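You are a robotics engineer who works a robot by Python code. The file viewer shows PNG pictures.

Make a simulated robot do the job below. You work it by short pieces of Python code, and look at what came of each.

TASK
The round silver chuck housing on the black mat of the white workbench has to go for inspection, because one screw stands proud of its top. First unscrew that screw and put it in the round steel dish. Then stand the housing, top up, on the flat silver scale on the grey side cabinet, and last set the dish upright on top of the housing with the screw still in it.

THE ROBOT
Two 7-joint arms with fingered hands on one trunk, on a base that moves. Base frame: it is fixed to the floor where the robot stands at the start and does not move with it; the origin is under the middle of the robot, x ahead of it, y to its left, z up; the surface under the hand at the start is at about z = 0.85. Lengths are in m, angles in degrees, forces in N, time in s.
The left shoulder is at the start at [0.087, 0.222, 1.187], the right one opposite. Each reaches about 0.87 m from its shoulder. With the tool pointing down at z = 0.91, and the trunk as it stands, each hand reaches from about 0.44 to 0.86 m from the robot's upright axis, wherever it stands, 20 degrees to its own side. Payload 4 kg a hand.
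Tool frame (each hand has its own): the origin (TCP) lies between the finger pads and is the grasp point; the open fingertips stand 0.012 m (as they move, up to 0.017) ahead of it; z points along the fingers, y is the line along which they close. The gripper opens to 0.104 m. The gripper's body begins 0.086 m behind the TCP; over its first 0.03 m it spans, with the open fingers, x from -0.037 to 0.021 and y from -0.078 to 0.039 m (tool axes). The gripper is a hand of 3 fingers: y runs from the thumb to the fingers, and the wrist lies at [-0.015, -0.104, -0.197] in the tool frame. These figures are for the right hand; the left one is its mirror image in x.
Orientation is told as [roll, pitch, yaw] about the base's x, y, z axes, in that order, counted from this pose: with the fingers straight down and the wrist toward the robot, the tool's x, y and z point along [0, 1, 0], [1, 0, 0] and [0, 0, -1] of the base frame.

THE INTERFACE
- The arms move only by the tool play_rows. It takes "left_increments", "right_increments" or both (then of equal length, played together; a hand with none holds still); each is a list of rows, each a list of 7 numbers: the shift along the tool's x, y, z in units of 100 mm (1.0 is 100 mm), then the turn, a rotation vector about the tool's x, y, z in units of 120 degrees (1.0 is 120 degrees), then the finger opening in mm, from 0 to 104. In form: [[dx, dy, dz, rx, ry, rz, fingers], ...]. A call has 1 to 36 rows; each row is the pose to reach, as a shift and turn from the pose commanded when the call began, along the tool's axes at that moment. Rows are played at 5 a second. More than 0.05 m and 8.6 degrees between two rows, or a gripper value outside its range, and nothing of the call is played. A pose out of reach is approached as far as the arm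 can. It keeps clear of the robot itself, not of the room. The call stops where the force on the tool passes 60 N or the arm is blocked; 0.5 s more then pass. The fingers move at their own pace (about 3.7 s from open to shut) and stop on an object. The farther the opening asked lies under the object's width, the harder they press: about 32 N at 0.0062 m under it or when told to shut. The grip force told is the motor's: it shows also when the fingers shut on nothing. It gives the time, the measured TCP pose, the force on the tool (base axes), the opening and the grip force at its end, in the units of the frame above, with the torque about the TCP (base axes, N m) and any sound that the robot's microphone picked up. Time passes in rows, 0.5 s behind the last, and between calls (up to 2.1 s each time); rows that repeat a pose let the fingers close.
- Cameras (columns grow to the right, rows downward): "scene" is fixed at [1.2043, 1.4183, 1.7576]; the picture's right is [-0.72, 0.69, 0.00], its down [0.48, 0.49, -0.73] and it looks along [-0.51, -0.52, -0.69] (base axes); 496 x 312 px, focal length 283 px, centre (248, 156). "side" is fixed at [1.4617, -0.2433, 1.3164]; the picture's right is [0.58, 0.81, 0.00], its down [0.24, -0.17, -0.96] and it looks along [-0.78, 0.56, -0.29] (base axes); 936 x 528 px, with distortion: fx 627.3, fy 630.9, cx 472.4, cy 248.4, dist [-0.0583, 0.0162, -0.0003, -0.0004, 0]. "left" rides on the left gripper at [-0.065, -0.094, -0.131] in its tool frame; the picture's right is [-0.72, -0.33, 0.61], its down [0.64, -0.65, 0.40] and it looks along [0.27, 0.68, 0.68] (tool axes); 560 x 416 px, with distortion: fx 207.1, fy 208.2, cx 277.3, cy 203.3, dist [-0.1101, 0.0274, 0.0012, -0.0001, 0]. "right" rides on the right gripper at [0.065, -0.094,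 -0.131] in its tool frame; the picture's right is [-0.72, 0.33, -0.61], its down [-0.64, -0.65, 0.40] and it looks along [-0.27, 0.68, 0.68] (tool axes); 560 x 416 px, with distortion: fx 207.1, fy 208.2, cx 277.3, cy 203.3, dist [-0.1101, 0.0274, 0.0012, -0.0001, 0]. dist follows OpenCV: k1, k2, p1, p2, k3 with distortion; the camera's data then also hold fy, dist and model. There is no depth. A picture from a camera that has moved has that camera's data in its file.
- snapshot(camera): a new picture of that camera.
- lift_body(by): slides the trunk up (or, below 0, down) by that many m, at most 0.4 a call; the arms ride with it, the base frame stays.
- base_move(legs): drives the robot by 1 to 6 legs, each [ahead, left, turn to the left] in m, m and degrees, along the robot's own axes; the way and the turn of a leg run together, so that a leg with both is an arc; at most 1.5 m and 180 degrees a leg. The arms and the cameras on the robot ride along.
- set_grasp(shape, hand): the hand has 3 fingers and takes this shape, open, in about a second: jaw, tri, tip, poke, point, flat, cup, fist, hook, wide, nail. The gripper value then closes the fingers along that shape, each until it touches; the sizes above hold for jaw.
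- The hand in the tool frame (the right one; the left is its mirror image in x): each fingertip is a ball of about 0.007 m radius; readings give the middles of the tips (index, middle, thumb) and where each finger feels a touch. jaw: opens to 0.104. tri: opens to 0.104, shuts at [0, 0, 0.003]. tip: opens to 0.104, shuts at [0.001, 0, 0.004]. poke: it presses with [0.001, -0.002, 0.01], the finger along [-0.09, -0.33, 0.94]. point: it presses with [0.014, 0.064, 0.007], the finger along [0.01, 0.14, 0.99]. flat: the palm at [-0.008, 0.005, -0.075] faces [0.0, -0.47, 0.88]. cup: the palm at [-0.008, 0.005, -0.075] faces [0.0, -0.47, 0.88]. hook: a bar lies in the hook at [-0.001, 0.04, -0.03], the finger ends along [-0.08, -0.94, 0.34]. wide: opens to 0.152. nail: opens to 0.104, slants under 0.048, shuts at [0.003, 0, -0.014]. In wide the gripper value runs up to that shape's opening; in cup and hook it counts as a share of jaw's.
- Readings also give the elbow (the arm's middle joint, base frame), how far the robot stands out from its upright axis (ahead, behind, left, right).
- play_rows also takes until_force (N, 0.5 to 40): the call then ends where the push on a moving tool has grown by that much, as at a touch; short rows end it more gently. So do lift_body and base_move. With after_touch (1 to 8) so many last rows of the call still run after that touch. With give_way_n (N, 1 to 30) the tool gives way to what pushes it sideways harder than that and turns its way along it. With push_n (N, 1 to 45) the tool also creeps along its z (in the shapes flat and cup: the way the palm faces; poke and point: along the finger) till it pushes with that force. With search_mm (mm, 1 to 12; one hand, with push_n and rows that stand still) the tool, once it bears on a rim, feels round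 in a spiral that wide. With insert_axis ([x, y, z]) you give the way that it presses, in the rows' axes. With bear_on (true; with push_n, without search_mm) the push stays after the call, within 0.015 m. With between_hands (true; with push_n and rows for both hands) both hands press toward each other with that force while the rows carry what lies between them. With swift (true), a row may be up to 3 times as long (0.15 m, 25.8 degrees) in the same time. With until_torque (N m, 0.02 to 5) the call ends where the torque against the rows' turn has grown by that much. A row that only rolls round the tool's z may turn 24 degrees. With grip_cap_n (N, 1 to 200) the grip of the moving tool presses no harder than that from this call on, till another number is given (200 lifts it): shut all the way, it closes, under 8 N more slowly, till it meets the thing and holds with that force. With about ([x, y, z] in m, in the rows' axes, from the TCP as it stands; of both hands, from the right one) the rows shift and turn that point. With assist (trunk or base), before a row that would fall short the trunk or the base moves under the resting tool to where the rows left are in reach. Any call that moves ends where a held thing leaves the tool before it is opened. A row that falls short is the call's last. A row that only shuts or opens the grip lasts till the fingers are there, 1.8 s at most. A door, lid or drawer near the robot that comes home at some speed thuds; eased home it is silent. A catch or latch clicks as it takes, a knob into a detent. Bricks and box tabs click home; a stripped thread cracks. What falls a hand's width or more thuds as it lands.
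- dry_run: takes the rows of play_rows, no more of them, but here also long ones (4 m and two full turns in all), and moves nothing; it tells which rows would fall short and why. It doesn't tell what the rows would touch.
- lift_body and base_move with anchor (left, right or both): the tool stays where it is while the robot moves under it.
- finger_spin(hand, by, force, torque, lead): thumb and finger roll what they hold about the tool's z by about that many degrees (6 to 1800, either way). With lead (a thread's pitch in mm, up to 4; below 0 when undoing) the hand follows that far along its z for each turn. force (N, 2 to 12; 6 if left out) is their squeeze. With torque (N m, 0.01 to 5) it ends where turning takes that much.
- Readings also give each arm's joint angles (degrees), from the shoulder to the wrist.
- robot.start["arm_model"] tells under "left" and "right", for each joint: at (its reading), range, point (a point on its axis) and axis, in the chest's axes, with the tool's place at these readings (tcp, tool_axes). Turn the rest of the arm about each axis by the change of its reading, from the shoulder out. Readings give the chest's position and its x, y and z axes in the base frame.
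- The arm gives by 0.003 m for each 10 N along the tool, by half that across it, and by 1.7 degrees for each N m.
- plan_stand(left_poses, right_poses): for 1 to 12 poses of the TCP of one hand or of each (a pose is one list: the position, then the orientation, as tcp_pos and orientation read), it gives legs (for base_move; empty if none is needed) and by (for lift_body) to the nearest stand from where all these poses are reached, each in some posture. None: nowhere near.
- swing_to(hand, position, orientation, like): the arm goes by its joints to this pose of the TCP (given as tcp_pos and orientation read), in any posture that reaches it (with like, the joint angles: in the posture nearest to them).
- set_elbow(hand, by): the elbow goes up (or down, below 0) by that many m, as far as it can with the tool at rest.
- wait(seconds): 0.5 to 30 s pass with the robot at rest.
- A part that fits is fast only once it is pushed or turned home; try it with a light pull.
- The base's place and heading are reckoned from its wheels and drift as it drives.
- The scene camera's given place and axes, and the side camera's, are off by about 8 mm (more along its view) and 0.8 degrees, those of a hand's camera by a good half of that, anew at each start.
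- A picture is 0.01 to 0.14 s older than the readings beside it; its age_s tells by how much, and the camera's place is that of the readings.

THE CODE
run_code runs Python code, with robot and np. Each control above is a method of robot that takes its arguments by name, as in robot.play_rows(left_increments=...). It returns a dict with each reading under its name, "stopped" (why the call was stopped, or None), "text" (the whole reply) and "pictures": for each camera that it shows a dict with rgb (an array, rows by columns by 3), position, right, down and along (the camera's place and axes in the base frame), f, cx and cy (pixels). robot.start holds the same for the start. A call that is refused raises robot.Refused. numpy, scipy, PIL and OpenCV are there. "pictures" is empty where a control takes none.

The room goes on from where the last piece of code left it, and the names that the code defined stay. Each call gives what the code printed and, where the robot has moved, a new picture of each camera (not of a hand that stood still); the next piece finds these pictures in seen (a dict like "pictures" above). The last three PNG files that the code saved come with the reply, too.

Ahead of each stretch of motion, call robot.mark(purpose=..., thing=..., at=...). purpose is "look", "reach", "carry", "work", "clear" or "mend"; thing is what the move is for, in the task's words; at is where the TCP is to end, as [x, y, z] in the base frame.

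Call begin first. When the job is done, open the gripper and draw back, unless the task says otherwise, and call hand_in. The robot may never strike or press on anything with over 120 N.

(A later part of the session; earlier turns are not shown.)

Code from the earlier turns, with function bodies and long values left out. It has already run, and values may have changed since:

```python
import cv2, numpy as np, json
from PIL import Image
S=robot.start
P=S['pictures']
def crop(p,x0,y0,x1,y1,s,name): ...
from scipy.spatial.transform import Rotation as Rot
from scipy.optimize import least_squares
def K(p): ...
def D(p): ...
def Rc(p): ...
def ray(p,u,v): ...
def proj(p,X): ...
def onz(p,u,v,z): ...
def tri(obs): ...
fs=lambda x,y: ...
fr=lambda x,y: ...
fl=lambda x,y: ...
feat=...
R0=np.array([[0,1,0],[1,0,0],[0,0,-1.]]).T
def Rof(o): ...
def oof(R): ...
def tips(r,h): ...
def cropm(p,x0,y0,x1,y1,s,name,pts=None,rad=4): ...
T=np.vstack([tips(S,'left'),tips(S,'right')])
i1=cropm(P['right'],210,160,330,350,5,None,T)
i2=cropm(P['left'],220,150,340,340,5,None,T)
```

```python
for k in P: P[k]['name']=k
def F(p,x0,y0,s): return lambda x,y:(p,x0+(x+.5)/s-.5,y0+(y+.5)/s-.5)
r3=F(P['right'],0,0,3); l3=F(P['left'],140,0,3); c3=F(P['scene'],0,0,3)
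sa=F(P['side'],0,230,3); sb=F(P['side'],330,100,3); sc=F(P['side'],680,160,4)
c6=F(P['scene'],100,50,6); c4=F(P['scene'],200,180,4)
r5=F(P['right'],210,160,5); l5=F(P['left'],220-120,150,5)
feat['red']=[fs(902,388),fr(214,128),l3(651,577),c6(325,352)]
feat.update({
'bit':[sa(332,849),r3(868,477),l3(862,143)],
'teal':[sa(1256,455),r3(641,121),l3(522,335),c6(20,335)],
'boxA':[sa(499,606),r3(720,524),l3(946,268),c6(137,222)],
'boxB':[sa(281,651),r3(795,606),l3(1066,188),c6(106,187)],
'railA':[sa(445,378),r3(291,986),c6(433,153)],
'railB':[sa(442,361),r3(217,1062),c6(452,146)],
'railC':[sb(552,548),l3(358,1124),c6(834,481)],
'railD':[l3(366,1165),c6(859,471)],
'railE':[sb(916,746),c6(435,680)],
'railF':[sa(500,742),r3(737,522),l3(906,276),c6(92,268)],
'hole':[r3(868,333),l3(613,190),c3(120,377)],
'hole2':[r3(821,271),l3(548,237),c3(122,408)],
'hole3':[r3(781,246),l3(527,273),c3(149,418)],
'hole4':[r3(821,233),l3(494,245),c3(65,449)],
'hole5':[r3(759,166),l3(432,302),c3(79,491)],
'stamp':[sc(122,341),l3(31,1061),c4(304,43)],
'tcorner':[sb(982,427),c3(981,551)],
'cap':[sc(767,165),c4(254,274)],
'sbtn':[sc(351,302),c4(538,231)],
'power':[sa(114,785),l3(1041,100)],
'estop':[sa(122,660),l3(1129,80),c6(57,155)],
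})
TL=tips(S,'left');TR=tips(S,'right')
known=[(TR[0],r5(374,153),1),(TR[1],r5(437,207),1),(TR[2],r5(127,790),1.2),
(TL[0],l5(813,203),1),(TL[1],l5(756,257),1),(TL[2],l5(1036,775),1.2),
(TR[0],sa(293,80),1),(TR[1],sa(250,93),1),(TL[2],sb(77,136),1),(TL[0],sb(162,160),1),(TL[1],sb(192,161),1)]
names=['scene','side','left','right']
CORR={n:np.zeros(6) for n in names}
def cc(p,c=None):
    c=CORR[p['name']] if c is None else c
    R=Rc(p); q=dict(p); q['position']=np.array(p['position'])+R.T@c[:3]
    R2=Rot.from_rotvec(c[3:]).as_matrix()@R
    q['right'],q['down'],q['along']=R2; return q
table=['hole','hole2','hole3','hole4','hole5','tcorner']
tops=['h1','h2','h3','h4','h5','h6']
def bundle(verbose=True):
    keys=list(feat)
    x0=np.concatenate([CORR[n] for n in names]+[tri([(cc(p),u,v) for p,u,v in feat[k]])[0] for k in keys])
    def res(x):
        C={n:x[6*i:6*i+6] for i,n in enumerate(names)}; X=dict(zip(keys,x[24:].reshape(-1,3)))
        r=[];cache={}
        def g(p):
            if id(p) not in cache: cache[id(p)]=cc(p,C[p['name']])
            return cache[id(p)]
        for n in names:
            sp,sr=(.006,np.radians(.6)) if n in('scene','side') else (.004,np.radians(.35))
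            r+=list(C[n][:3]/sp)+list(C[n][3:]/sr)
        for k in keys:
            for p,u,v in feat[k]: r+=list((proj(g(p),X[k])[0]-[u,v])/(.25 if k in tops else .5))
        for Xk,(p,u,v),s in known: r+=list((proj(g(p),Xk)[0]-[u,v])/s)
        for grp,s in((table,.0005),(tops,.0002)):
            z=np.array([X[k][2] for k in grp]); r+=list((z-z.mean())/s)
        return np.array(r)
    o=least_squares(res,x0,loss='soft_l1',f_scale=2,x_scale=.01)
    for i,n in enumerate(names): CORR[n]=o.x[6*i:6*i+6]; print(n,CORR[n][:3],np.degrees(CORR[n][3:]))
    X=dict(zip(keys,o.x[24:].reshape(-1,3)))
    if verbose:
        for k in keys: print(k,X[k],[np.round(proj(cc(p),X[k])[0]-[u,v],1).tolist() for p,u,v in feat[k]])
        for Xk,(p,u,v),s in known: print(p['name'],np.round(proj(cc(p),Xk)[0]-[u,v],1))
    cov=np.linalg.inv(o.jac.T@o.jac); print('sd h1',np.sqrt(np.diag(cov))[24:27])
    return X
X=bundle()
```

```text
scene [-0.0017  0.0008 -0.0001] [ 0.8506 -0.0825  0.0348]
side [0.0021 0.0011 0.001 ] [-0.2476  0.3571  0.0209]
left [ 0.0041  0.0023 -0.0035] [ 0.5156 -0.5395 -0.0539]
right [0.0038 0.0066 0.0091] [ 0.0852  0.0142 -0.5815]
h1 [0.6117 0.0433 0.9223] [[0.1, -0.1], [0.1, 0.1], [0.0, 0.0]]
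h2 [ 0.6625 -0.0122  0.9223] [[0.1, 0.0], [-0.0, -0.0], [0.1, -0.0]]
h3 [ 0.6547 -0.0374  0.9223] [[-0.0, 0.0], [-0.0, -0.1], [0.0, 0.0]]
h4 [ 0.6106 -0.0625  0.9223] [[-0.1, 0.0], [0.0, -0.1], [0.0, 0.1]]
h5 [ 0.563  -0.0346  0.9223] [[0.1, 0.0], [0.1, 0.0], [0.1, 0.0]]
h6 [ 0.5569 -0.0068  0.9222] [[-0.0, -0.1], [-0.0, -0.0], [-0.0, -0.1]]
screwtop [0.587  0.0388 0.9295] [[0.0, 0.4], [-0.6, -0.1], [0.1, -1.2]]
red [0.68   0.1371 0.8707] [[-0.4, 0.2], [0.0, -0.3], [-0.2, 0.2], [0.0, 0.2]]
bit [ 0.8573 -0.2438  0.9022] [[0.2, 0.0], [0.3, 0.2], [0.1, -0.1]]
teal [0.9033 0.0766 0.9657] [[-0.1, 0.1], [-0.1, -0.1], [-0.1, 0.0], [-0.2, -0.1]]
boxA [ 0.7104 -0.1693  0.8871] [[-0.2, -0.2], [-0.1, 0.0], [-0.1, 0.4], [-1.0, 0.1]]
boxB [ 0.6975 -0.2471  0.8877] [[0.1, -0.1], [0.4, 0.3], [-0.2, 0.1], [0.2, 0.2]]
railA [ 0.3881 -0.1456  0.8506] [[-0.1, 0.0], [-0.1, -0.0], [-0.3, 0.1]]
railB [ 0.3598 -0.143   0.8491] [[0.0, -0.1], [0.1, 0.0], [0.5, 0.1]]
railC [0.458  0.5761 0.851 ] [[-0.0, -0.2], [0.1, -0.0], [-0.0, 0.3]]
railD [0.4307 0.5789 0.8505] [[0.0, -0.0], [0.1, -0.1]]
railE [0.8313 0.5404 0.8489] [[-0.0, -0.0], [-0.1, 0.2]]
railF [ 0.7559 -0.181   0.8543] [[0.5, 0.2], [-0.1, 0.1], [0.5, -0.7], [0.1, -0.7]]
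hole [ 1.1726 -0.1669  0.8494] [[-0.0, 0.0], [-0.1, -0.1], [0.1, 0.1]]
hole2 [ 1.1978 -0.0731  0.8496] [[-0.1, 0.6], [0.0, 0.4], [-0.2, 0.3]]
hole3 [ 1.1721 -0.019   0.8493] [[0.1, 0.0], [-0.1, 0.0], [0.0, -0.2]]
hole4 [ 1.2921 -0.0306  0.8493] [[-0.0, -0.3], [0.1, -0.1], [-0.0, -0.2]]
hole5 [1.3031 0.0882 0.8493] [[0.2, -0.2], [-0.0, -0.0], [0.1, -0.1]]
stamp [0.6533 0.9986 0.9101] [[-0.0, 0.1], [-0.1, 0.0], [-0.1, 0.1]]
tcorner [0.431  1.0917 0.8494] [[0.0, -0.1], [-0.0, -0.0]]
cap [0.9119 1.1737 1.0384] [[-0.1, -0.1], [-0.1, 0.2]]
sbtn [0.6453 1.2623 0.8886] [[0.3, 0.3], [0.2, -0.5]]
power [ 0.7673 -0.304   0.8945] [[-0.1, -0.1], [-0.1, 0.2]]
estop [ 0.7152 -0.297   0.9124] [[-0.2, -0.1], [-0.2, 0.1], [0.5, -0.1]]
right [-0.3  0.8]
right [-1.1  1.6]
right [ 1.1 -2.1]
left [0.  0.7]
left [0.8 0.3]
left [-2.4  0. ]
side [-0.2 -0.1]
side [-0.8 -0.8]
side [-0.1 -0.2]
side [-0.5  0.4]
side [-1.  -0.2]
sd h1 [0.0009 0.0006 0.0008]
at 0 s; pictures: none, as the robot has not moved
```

```python
C={k:cc(P[k]) for k in P}
def circ(c,r,z,n=90):
    a=np.linspace(0,2*np.pi,n,endpoint=False); return np.c_[c[0]+r*np.cos(a),c[1]+r*np.sin(a),np.full(n,z)]
def fitcirc(obs,x0,fixz=None):
    def res(x):
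        z=x[3] if fixz is None else fixz
        return [np.linalg.norm(onz(cc(p),u,v,z)[:2]-x[:2])-x[2] for p,u,v in obs]
    o=least_squares(res,x0); return o.x,np.round(o.fun*1000,1)
print('housing',fitcirc([fr(162,450),fr(380,286),fr(779,570),fr(550,737),fr(270,640),fr(700,400),fl(136,390),fl(480,133),fl(738,320),fl(390,578),fs(118,298),fs(543,255),fs(260,365)],[.61,-.01,.06,.92],.9223))
print('dish rim',fitcirc([l3(603,795),l3(697,700),l3(790,793),l3(697,886),l3(762,727),l3(631,860),fs(712,140),fs(1042,122),fs(880,65),fs(870,193)],[.55,.2,.05,.88]))
print('dish floor',fitcirc([l3(638,800),l3(706,733),l3(776,800),l3(708,868)],[.55,.2,.05,.88],.856))
for q in [(522,197),(700,335),(540,530),(360,358)]:
    p,u,v=c4(*q); print('scale',onz(cc(p),u,v,.888))
print('cab corner',tri([(cc(p),u,v) for p,u,v in [c4(484,110),sc(132,328)]]))
for q in [(964,623),(1330,936),(565,928)]:
    p,u,v=c3(*q); print('cab',onz(cc(p),u,v,.868))
for q in [(470,160),(981,551),(0,300)]:
    p,u,v=c3(*q); print('bench',onz(cc(p),u,v,.85))
ims=[crop2 for crop2 in (cropm(C['right'],90,100,115,125,20,None),cropm(C['left'],407,164,432,189,20,None),cropm(C['side'],280,316,305,341,20,None))]
Image.fromarray(np.hstack(ims)).save('a.png')
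im=cropm(C['side'],212,318,322,408,10,None); im=(255*(im/255.)**.55).astype(np.uint8); Image.fromarray(im).save('b.png')
im=np.hstack([cropm(C['right'],85,90,195,195,6,None),cropm(C['left'],385,105,485,210,6,None)]); im=(255*(im/255.)**.45).astype(np.uint8); Image.fromarray(im).save('c.png')
```

```text
housing (array([ 0.6097, -0.0095,  0.06  ,  0.92  ]), array([-0.8, -1. , -0.7,  0.5, -0.1,  0.6,  0. ,  0.6,  0.3,  1. , -0.9,
        0.5,  0. ]))
dish rim (array([0.5269, 0.2076, 0.0585, 0.8873]), array([ 0.1,  0.3,  0.3,  0. ,  0.9,  1. , -1. , -0.7, -0.4, -0.3]))
dish floor (array([0.526 , 0.2073, 0.0452, 0.88  ]), array([ 0.3, -0.3,  0.3, -0.3]))
scale [0.6292 1.2346 0.888 ]
scale [0.6325 1.4041 0.888 ]
scale [0.8447 1.3961 0.888 ]
scale [0.841  1.2288 0.888 ]
cab corner (array([0.5618, 1.151 , 0.8698]), [array([ 0.2, -0.4]), array([0.5, 0.5])])
cab [0.5623 1.1528 0.868 ]
cab [0.6105 1.6119 0.868 ]
cab [1.1351 1.0959 0.868 ]
bench [ 0.2832 -0.508   0.85  ]
bench [0.4314 1.092  0.85  ]
bench [ 1.2635 -0.5879  0.85  ]
at 0 s; pictures: a.png, b.png, c.png
```

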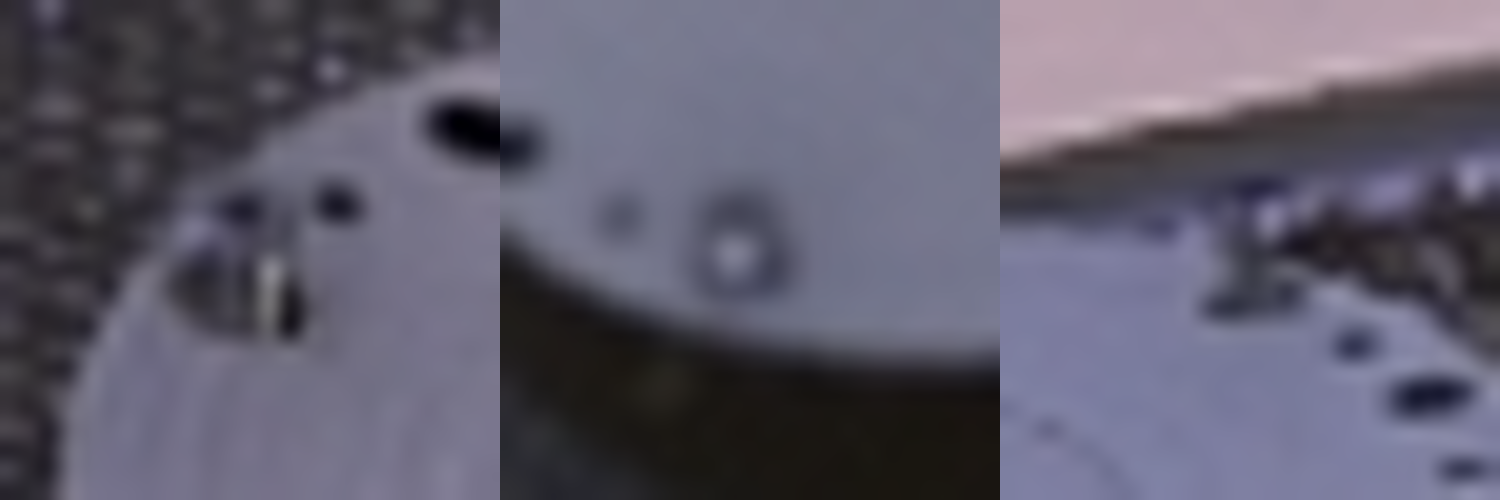

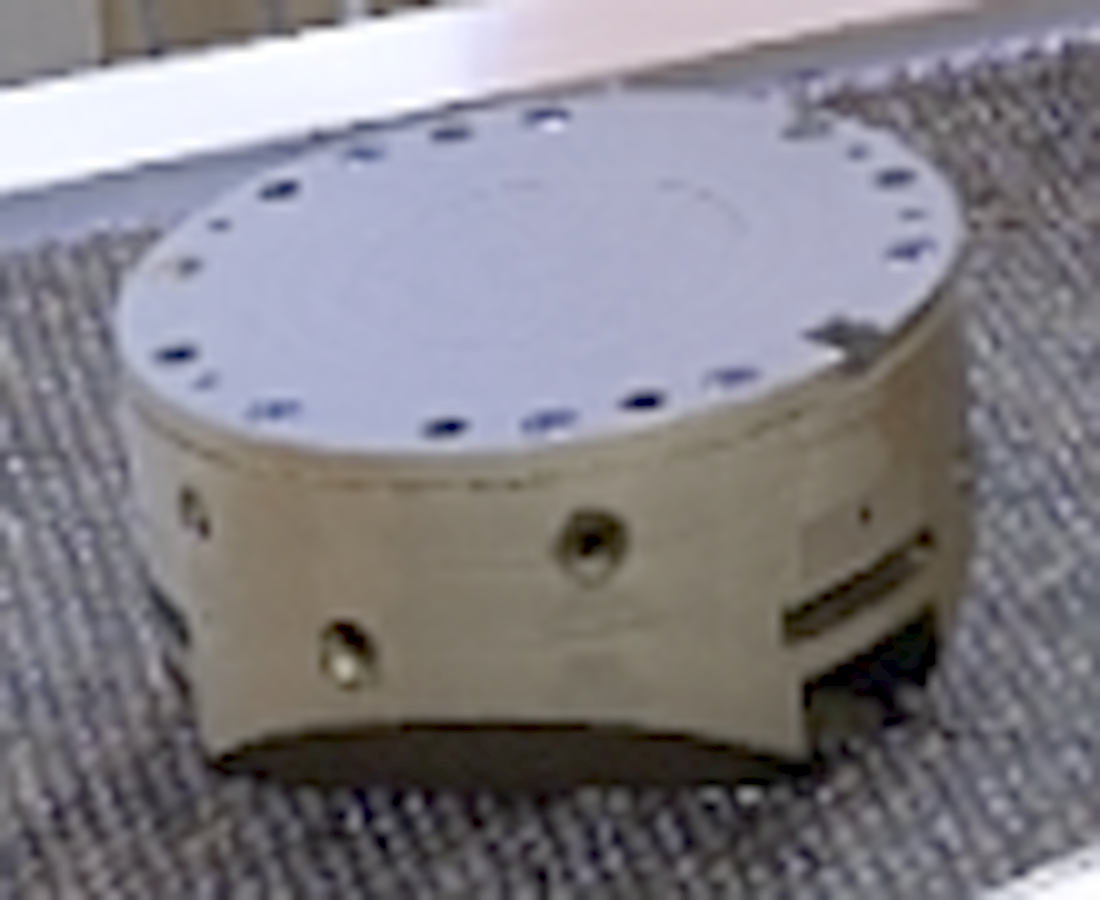

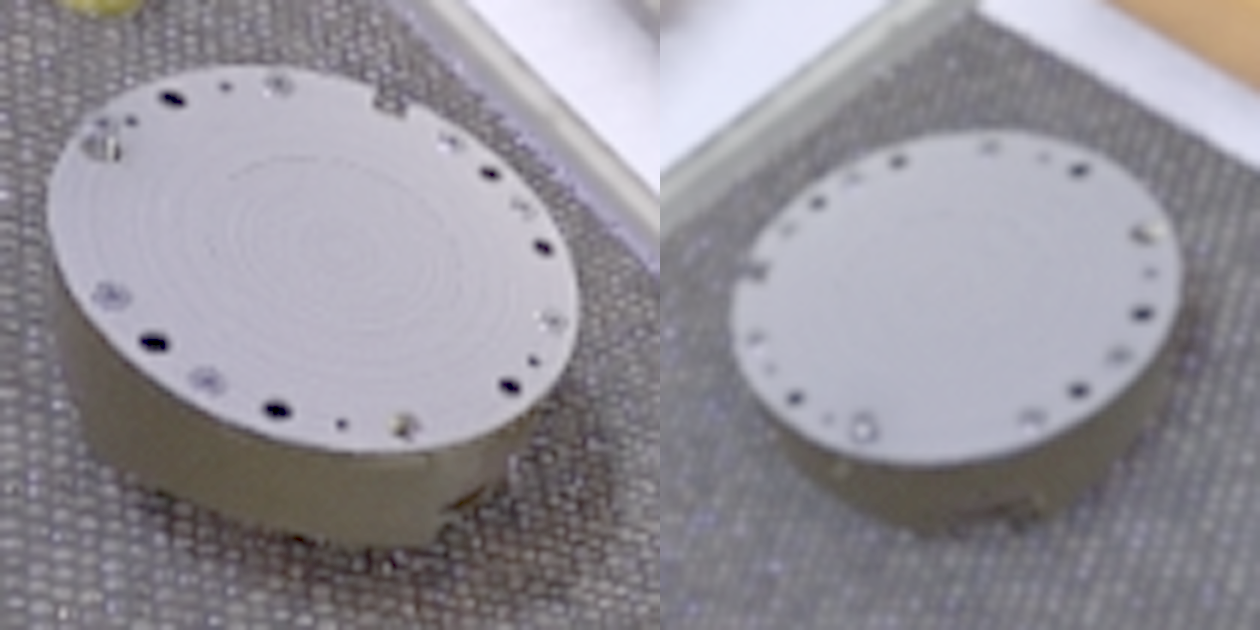

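```python
r20=F(P['right'],90,100,20); l20=F(P['left'],407-25,164,20); s20=F(P['side'],280-50,316,20)
def T3(*o): return tri([(cc(p),u,v) for p,u,v in o])
print('top',T3(r20(240,213),l20(740,255),s20(1255,190)))
for o in (r20(237,297),l20(742,240),s20(1252,303)):
    print('foot',onz(cc(o[0]),o[1],o[2],.9223))
def rows_to(p0,R0_,poses):
    out=[]
    for p,R,g in poses:
        d=R0_.T@(np.array(p)-p0)/0.1
        rv=Rot.from_matrix(R0_.T@R).as_rotvec(degrees=True)/120
        out.append([*map(float,d),*map(float,rv),float(g)])
    return out
pl=np.array(S['left_tcp_pos']);Rl=Rof(S['left_orientation']);pr=np.array(S['right_tcp_pos']);Rr=Rof(S['right_orientation'])
for yaw in (25,0,-20,-40):
    r=robot.dry_run(left_increments=rows_to(pl,Rl,[([.587,.039,.98],Rof([0,0,yaw]),30),([.587,.039,.933],Rof([0,0,yaw]),30),([.527,.207,.95],Rof([0,0,yaw]),30),([.527,.207,.875],Rof([0,0,yaw]),30)]))
    print(yaw,r['text'])
for yaw in (0,20,40,60):
    r=robot.dry_run(right_increments=rows_to(pr,Rr,[([.61,-.01,.98],Rof([0,0,yaw]),30),([.61,-.01,.88],Rof([0,0,yaw]),30),([.61,-.01,1.0],Rof([0,0,yaw]),30)]))
    print(yaw,r['text'])
a=robot.snapshot(camera='side');b=robot.snapshot(camera='side')
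print(a['text'],np.abs(a['pictures']['side']['rgb'].astype(float)-b['pictures']['side']['rgb']).mean())
```

```text
top (array([0.586 , 0.0397, 0.9301]), [array([-1.4, -0.1]), array([-0. , -0.9]), array([0.1, 0.4])])
foot [0.5871 0.0386 0.9223]
foot [0.5895 0.0373 0.9223]
foot [0.587  0.0383 0.9223]
25 every row is in reach
left fingertips at the last pose, as now bent (base frame): [[0.581, 0.227, 0.874], [0.574, 0.243, 0.873], [0.472, 0.183, 0.875]]
0 every row is in reach
left fingertips at the last pose, as now bent (base frame): [[0.584, 0.202, 0.874], [0.585, 0.219, 0.873], [0.467, 0.208, 0.875]]
-20 every row is in reach
left fingertips at the last pose, as now bent (base frame): [[0.578, 0.182, 0.874], [0.585, 0.198, 0.873], [0.47, 0.228, 0.875]]
-40 every row is in reach
left fingertips at the last pose, as now bent (base frame): [[0.566, 0.166, 0.874], [0.578, 0.178, 0.873], [0.48, 0.246, 0.875]]
0 every row is in reach
right fingertips at the last pose, as now bent (base frame): [[0.667, -0.002, 1.0], [0.668, -0.019, 0.999], [0.55, -0.008, 1.001]]
20 every row is in reach
right fingertips at the last pose, as now bent (base frame): [[0.661, 0.017, 1.0], [0.668, 0.002, 0.999], [0.554, -0.029, 1.001]]
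40 every row is in reach
right fingertips at the last pose, as now bent (base frame): [[0.65, 0.034, 1.0], [0.661, 0.021, 0.999], [0.564, -0.046, 1.001]]
60 every row is in reach
right fingertips at the last pose, as now bent (base frame): [[0.633, 0.045, 1.0], [0.648, 0.037, 0.999], [0.58, -0.06, 1.001]]
taken 0.8166352359060692
at 0 s; pictures: scene, side
```

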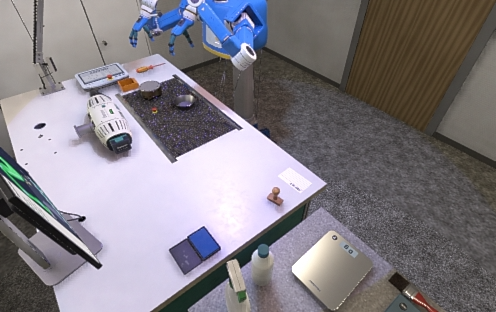

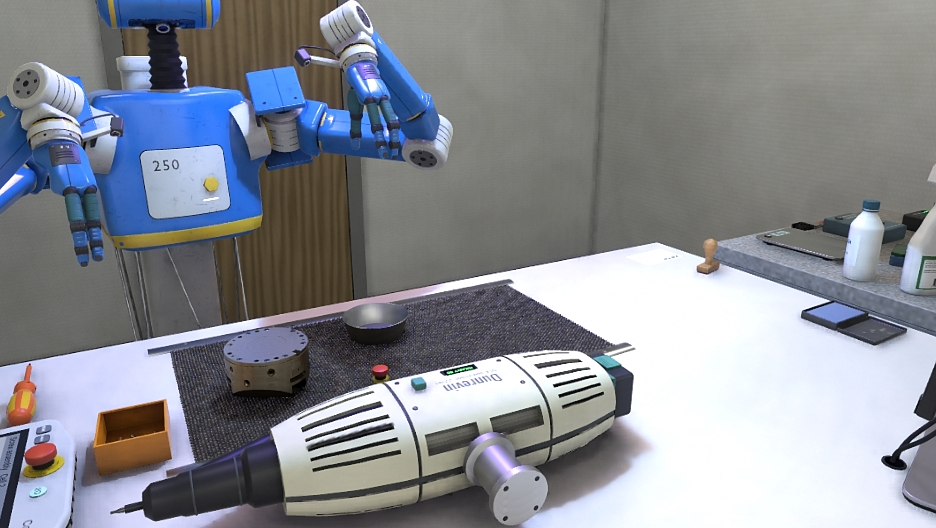

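```python
from scipy.interpolate import CubicSpline, PchipInterpolator
from scipy.spatial.transform import Slerp
last=S
CMD={h:[np.array(S[h+'_tcp_pos']),Rof(S[h+'_orientation'])] for h in('left','right')}
def show(r,hands=('left','right')):
    global last; last=r
    print('stopped:',r['stopped'],'t',r['time_s'])
    for l in r['text'].split('\n'):
        if any(l.startswith(h+'_') for h in('left','right') if h not in hands): continue
        if l.startswith(('chest axes','time_s')): continue
        print(l)
    for k,v in r['pictures'].items(): v['name']=k
def pose(h,r=None):
    r=r or last; return np.array(r[h+'_tcp_pos']),Rof(r[h+'_orientation'])
def bez(pts,t):
    pts=np.array(pts,float)
    while len(pts)>1: pts=pts[:-1]*(1-t)+pts[1:]*t
    return pts[0]
def path(h,ctrl,R1,g,n,start=None,rot=(0,1)):
    p0,Rs=start or pose(h)
    pts=[p0]+[np.array(c,float) for c in ctrl]
    tt=np.linspace(0,1,400); Q=np.array([bez(pts,t) for t in tt]); s=np.r_[0,np.cumsum(np.linalg.norm(np.diff(Q,axis=0),axis=1))+1e-9*np.arange(1,400)]; s/=s[-1]
    sl=Slerp([0,1],Rot.from_matrix([Rs,Rs if R1 is None else R1])); out=[]
    for i in range(1,n+1):
        u=i/n; e=.35*u+.65*(3*u*u-2*u**3)
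        out.append((bez(pts,np.interp(e,s,tt)),sl(float(np.clip((e-rot[0])/(rot[1]-rot[0]),0,1))).as_matrix(),g(u) if callable(g) else g))
    return out
def play(h,poses,dry=False,**kw):
    rows=rows_to(*pose(h),poses)
    if dry: print(robot.dry_run(**{h+'_increments':rows})['text']); return
    r=robot.play_rows(**{h+'_increments':rows},**kw); show(r,(h,)); return r
SCR=np.array([.587,.0385,.9303])
robot.mark(purpose='reach',thing='screw',at=[.587,.0395,.934])
r=robot.set_grasp(shape='tip',hand='left'); show(r,('left',))
r=play('left',path('left',[[.587,.0395,1.06],[.587,.0395,.955]],Rof([0,0,0]),22,15))
```

```text
stopped: None t 0.9
left_tcp_pos: [0.5001, 0.2266, 1.1747]
left_orientation: [0.0, 0.1, 0.0]
left_wrist_force: [0.1, -0.2, -0.4]
left_moment: [-0.03, 0.0, 0.02]
left_opening: 0.1032
left_gripper_force: 0.0
left_shape: tip
left_fingertips: [[-0.0009, 0.0585, 0.0033], [0.0096, -0.0025, -0.0426], [-0.0001, -0.0592, 0.0019]]
left_joint angles: [57.6, 59.9, -10.3, 122.9, 68.1, -115.2, 51.7]
left_elbow: [0.3044, 0.4556, 1.1513]
trunk travel left (down, up): [-0.592, 0.348]
robot x, y, heading: [-0.0006, -0.001, 0.2]
stands out: [0.569, 0.304, 0.536, 0.511]
chest position: [0.0024, 0.0006, 1.1758]
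stopped: None t 5.1
left_tcp_pos: [0.5865, 0.0408, 0.9565]
left_orientation: [0.0, 0.1, 0.0]
left_wrist_force: [-0.3, 0.1, -0.9]
left_moment: [0.03, -0.02, -0.02]
left_opening: 0.0214
left_gripper_force: 0.1
left_shape: tip
left_fingertips: [[0.0, 0.0184, 0.0035], [0.0097, -0.0036, -0.0472], [0.0002, -0.0195, 0.0024]]
left_joint angles: [62.5, 39.0, -54.7, 107.8, 39.9, -91.0, 70.3]
left_elbow: [0.3684, 0.3528, 1.0953]
left joints allow a turn about the tool's z of: [210.0, -120.0]
trunk travel left (down, up): [-0.592, 0.348]
robot x, y, heading: [-0.0006, -0.001, 0.2]
stands out: [0.63, 0.304, 0.419, 0.512]
chest position: [0.0039, -0.0006, 1.1763]
at 5 s; pictures: scene, left, side
```

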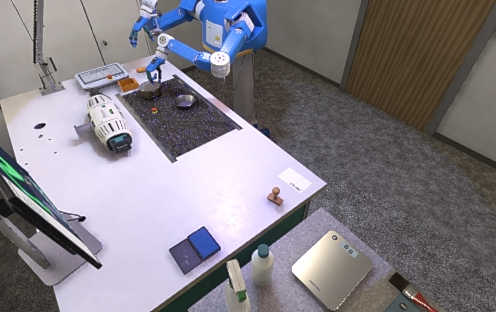

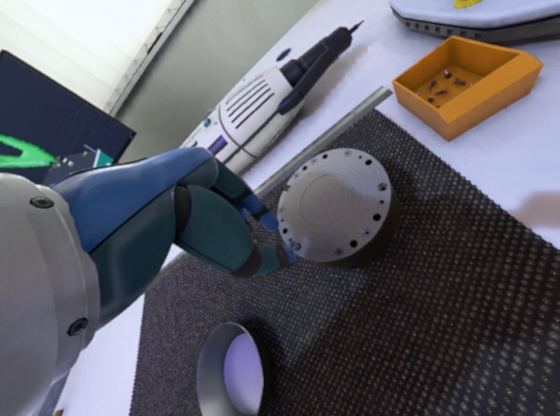

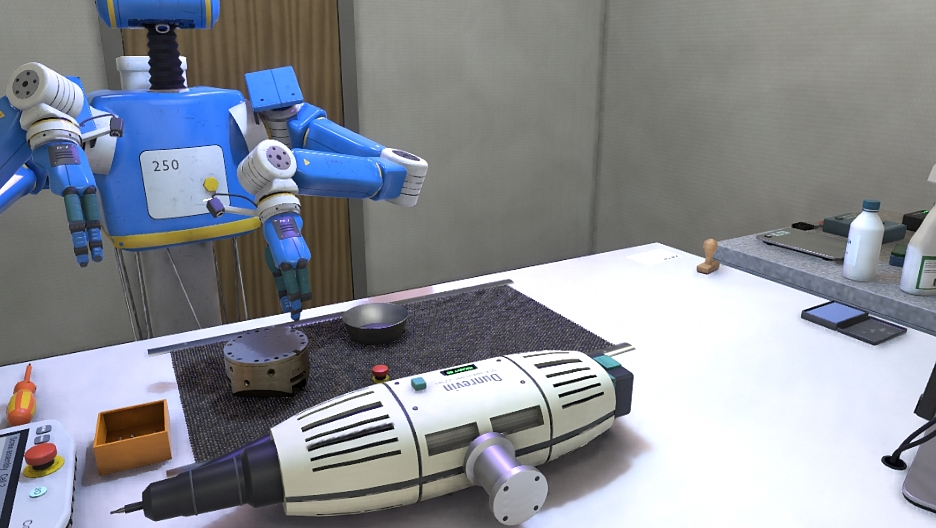

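```python
def snap(k,n=1):
    ps=[robot.snapshot(camera=k)['pictures'][k] for _ in range(n)]
    p=ps[0]; p['name']=k
    if n>1: p['rgb']=np.mean([q['rgb'] for q in ps],0).round().astype(np.uint8)
    return p
P1={k:snap(k,4) for k in('left','right','side')}; S1=last
T=np.vstack([tips(last,'left')[[0,2]],SCR,[.587,.0385,.9223]]+[X[k] for k in tops])
cropm(cc(P1['left']),250,140,400,280,8,'a.png',T)
cropm(cc(P1['right']),70,65,150,145,14,'b.png',T)
cropm(cc(P1['side']),260,285,330,355,14,'c.png',T)
```

```text
at 5 s; pictures: a.png, b.png, c.png
```

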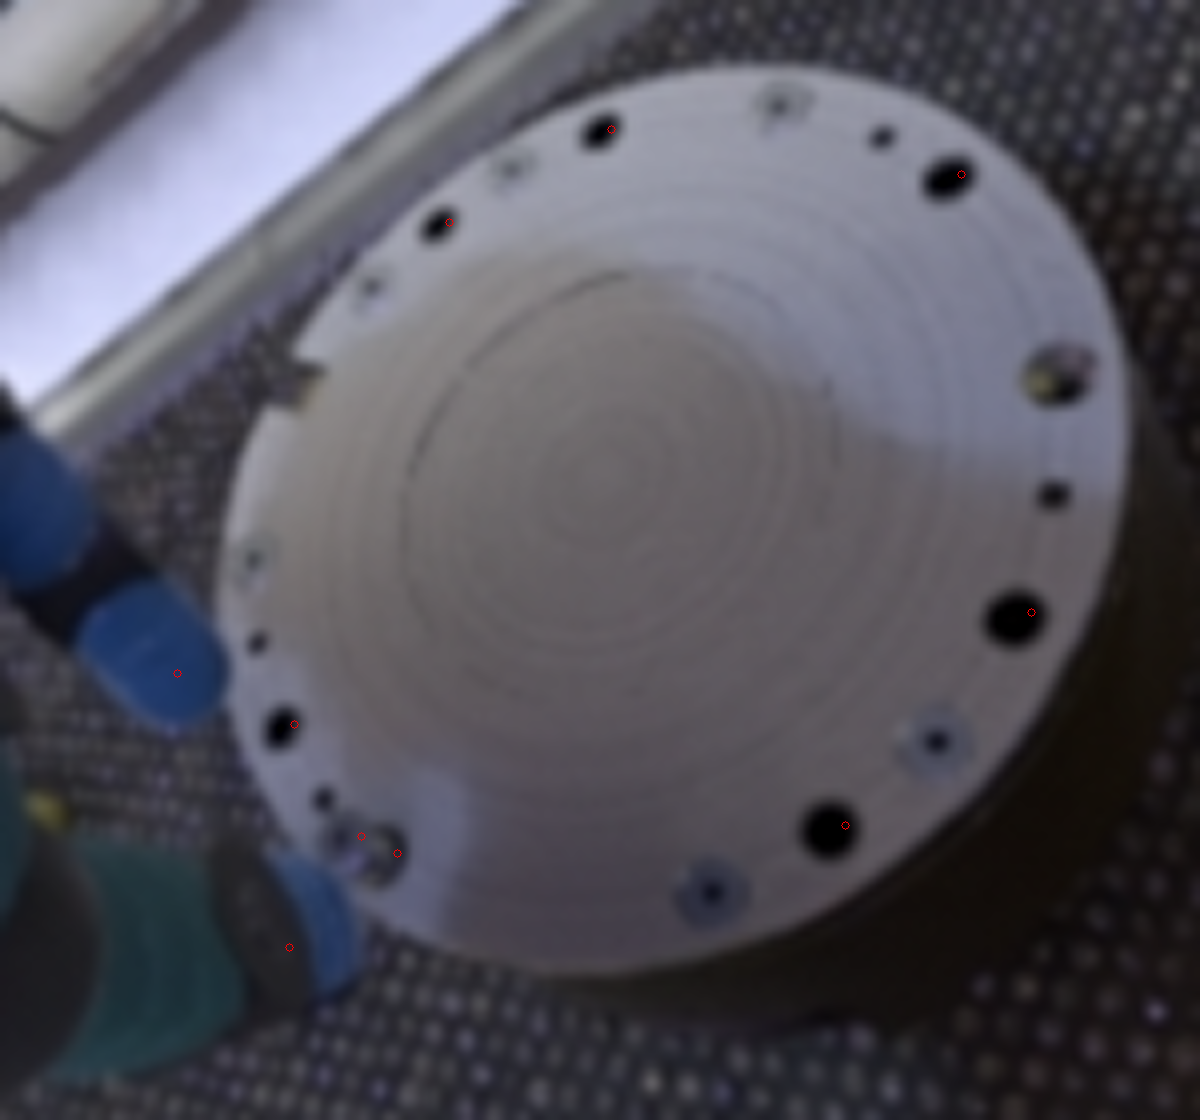

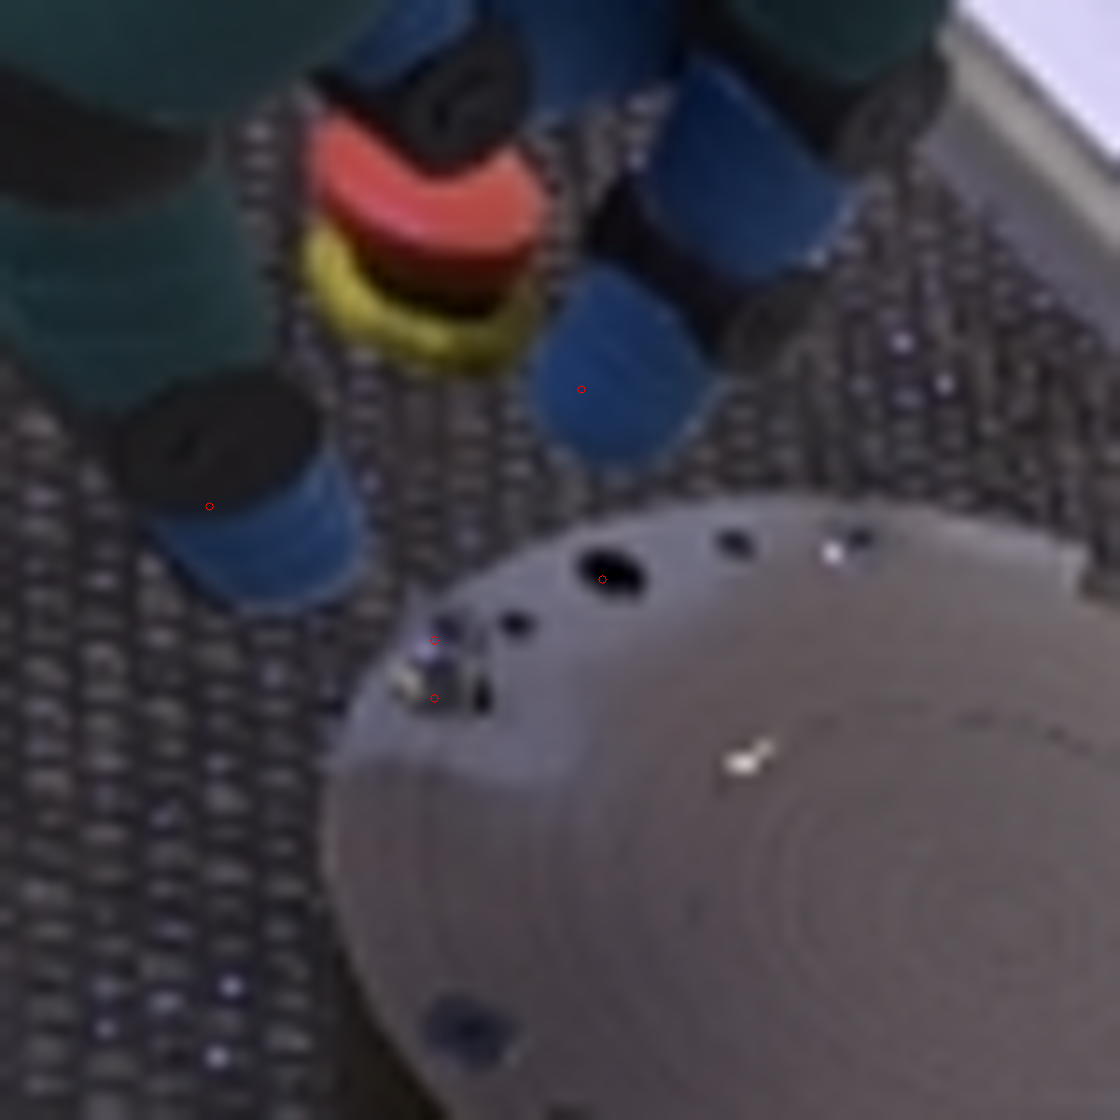

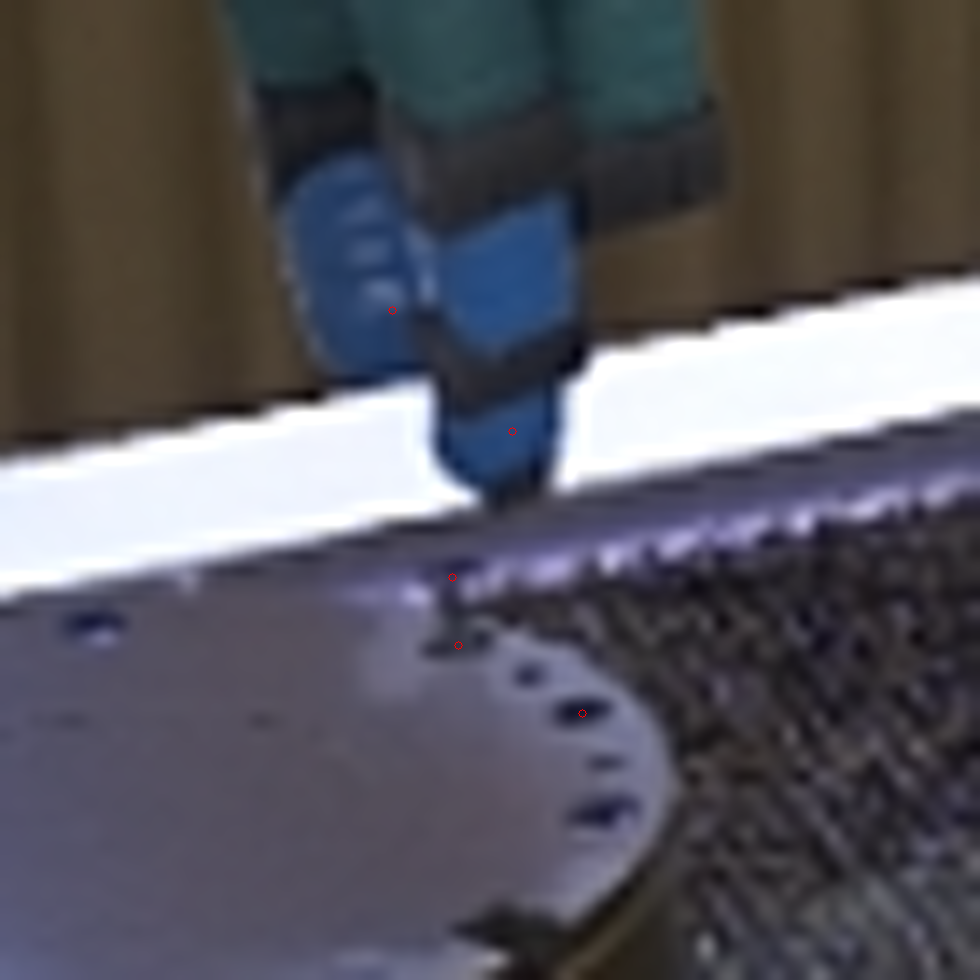

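```python
a8=F(P1['left'],250,140,8); b14=F(P1['right'],70,65,14); c14=F(P1['side'],260,285,14)
H1={'h1':a8(282,727),'h2':a8(439,224),'h3':a8(601,132),'h4':a8(948,178),'h5':a8(1015,618),'h6':a8(829,830)}
def pnp_t(obs,Xs):
    o=least_squares(lambda d:np.concatenate([proj(cc(p),x-d)[0]-[u,v] for (p,u,v),x in zip(obs,Xs)]),np.zeros(3)); return o.x,o.fun
d,f=pnp_t([H1[k] for k in tops],[X[k] for k in tops]); print('left cam true - read',d,f)
q=cc(P1['left']); q['position']=q['position']+d
print('foot',onz(q,*a8(378,853)[1:],.9223))
print('head',tri([(q,*a8(341,838)[1:]),(cc(P1['side']),*c14(455,570)[1:]),(cc(P1['right']),*b14(448-10,628+6)[1:])]))
Tt=tips(last,'left')
i=T3(b14(608-10,395+6),c14(497,435)); t=T3(b14(272-10,525+6),c14(372,318))
print(i,i[0]-Tt[0]);print(t,t[0]-Tt[2])
print('with left', tri([(q,*a8(170,672)[1:]),(cc(P1['side']),*c14(497,435)[1:]),(cc(P1['right']),*b14(598,401)[1:])]))
print('with left', tri([(q,*a8(293,928)[1:]),(cc(P1['side']),*c14(372,318)[1:]),(cc(P1['right']),*b14(262,531)[1:])]))
def ball(p,c,r=.007):
    a=c-p['position'];a/=np.linalg.norm(a);e=np.cross(a,[0,0,1.]);e/=np.linalg.norm(e);f=np.cross(a,e)
    return np.array([c+r*(np.cos(t)*e+np.sin(t)*f) for t in np.linspace(0,6.28,24)])
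for p,box,s,n in((q,(255,205,315,275),14,'a.png'),(cc(P1['right']),(70,65,140,135),14,'b.png'),(cc(P1['side']),(270,285,320,345),14,'c.png')):
    cropm(p,*box,s,n,np.vstack([ball(p,Tt[0]+d),ball(p,Tt[2]+d),X['h1']]),2)
```

```text
left cam true - read [-0.0003 -0.0014 -0.0007] [ 0.0116  0.0906 -0.1533  0.1973 -0.163   0.0397 -0.0169  0.0234  0.1196
 -0.1719  0.1194 -0.0819]
foot [0.5879 0.039  0.9223]
head (array([0.5873, 0.0387, 0.9311]), [array([ 0. , -0.1]), array([-0.1,  0.1]), array([-0.2, -0.1])])
(array([0.6051, 0.039 , 0.953 ]), [array([-0., -0.]), array([-0., -0.])]) [ 0.0002 -0.0018  0.    ]
(array([0.5686, 0.0378, 0.9542]), [array([-0.3, -0.4]), array([-0.2,  0.2])]) [ 0.0016 -0.0032  0.    ]
with left (array([0.6049, 0.0393, 0.953 ]), [array([ 0.4, -0.4]), array([ 0.1, -0.1]), array([-0.3, -0.1])])
with left (array([0.5682, 0.038 , 0.954 ]), [array([-0.2, -0.5]), array([-0.2,  0.2]), array([-0.6, -0.3])])
at 5 s; pictures: a.png, b.png, c.png
```

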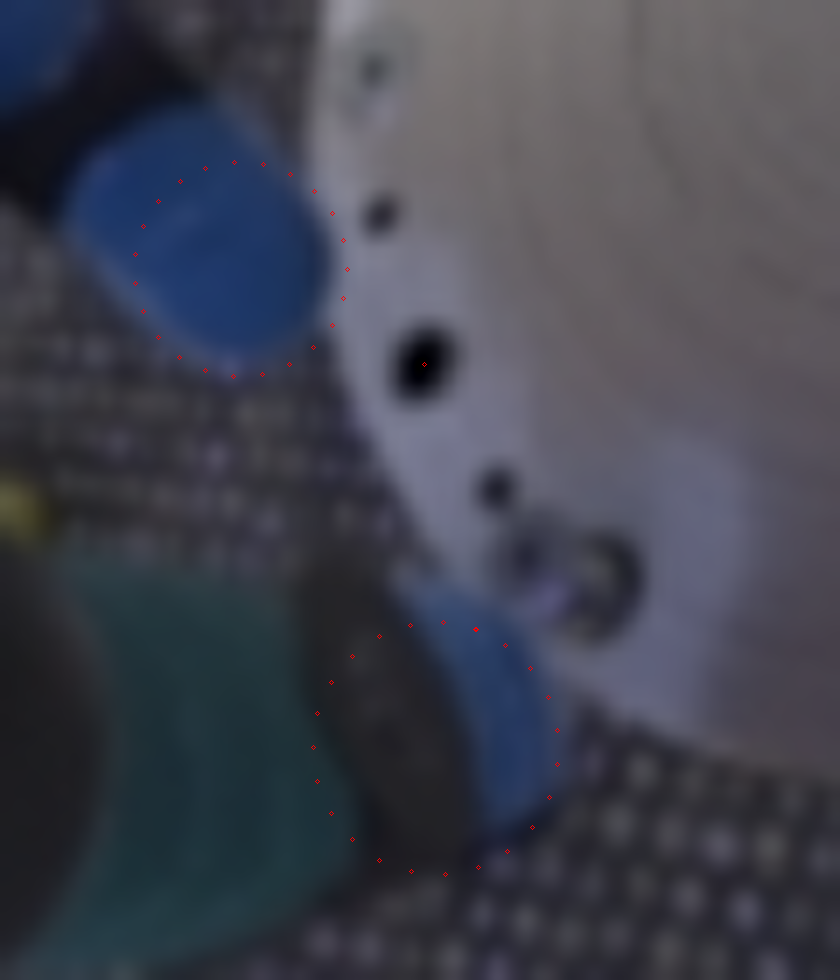

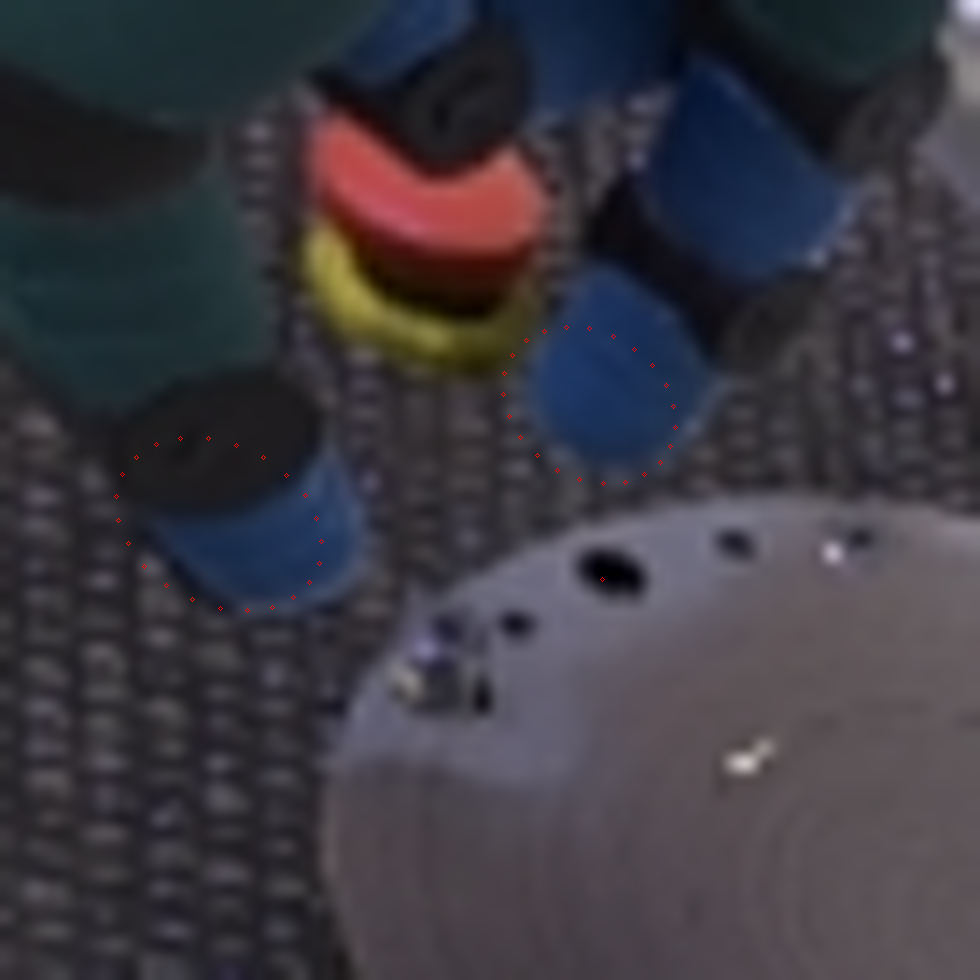

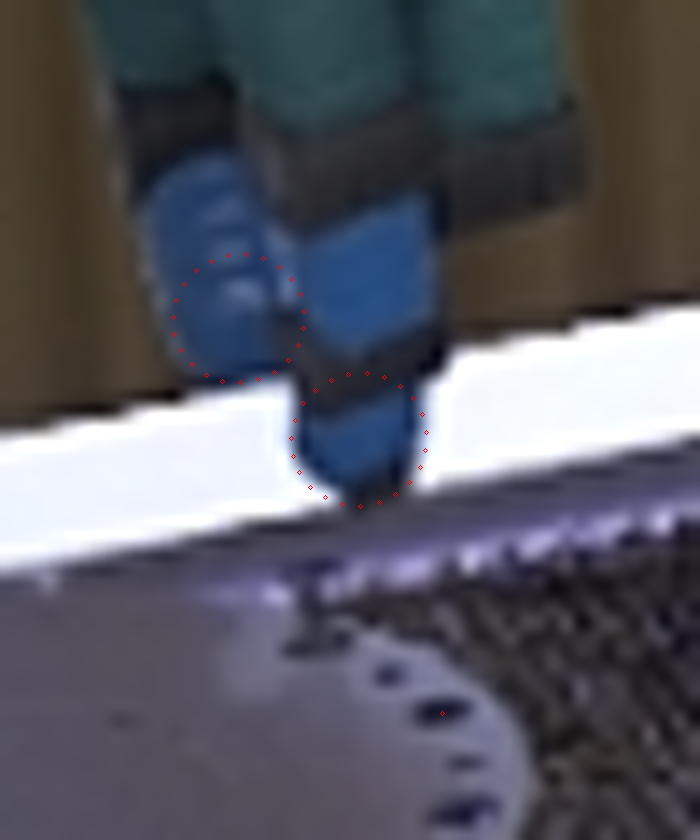

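```python
p,R=pose('left')
r=play('left',path('left',[p+[.0008,.0002,-.0225]],None,14,5),until_force=3)
P2={k:snap(k,3) for k in('left','right','side')}
def trio(Pn,name='a.png',bl=(255,205,315,265),br=(75,80,135,140),bs=(263,290,323,350)):
    Image.fromarray(np.hstack([(255*(cropm(Pn[k],*b,9,None)/255.)**.7).astype(np.uint8) for k,b in(('left',bl),('right',br),('side',bs))])).save(name)
trio(P2)
```

```text
stopped: stopped in row 5 (left hand): the force on the tool changed by as much as was asked; the commanded pose now lies on the row's line, as far along as the tool got t 7.0
left_tcp_pos: [0.5875, 0.0405, 0.9356]
left_orientation: [0.0, 0.1, 0.0]
left_wrist_force: [0.0, -0.7, 1.3]
left_moment: [-0.01, -0.02, 0.01]
left_opening: 0.0124
left_gripper_force: 0.0
left_shape: tip
left_fingertips: [[-0.0004, 0.0134, 0.0043], [0.0097, -0.0036, -0.0472], [0.0003, -0.0155, 0.0024]]
left_touch: [[-0.0027, 0.0162, 0.0135], -, -]
left_joint angles: [61.0, 38.9, -56.8, 107.1, 38.0, -88.6, 71.1]
left_elbow: [0.3613, 0.3507, 1.0902]
left joints allow a turn about the tool's z of: [210.0, -120.0]
trunk travel left (down, up): [-0.593, 0.347]
robot x, y, heading: [-0.0006, -0.001, 0.2]
stands out: [0.629, 0.304, 0.42, 0.512]
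chest position: [0.0037, -0.0006, 1.1767]
stopped in row 5 (left hand): the force on the tool changed by as much as was asked; the commanded pose now lies on the row's line, as far along as the tool got
at 7 s; pictures: scene, left, side, a.png
```

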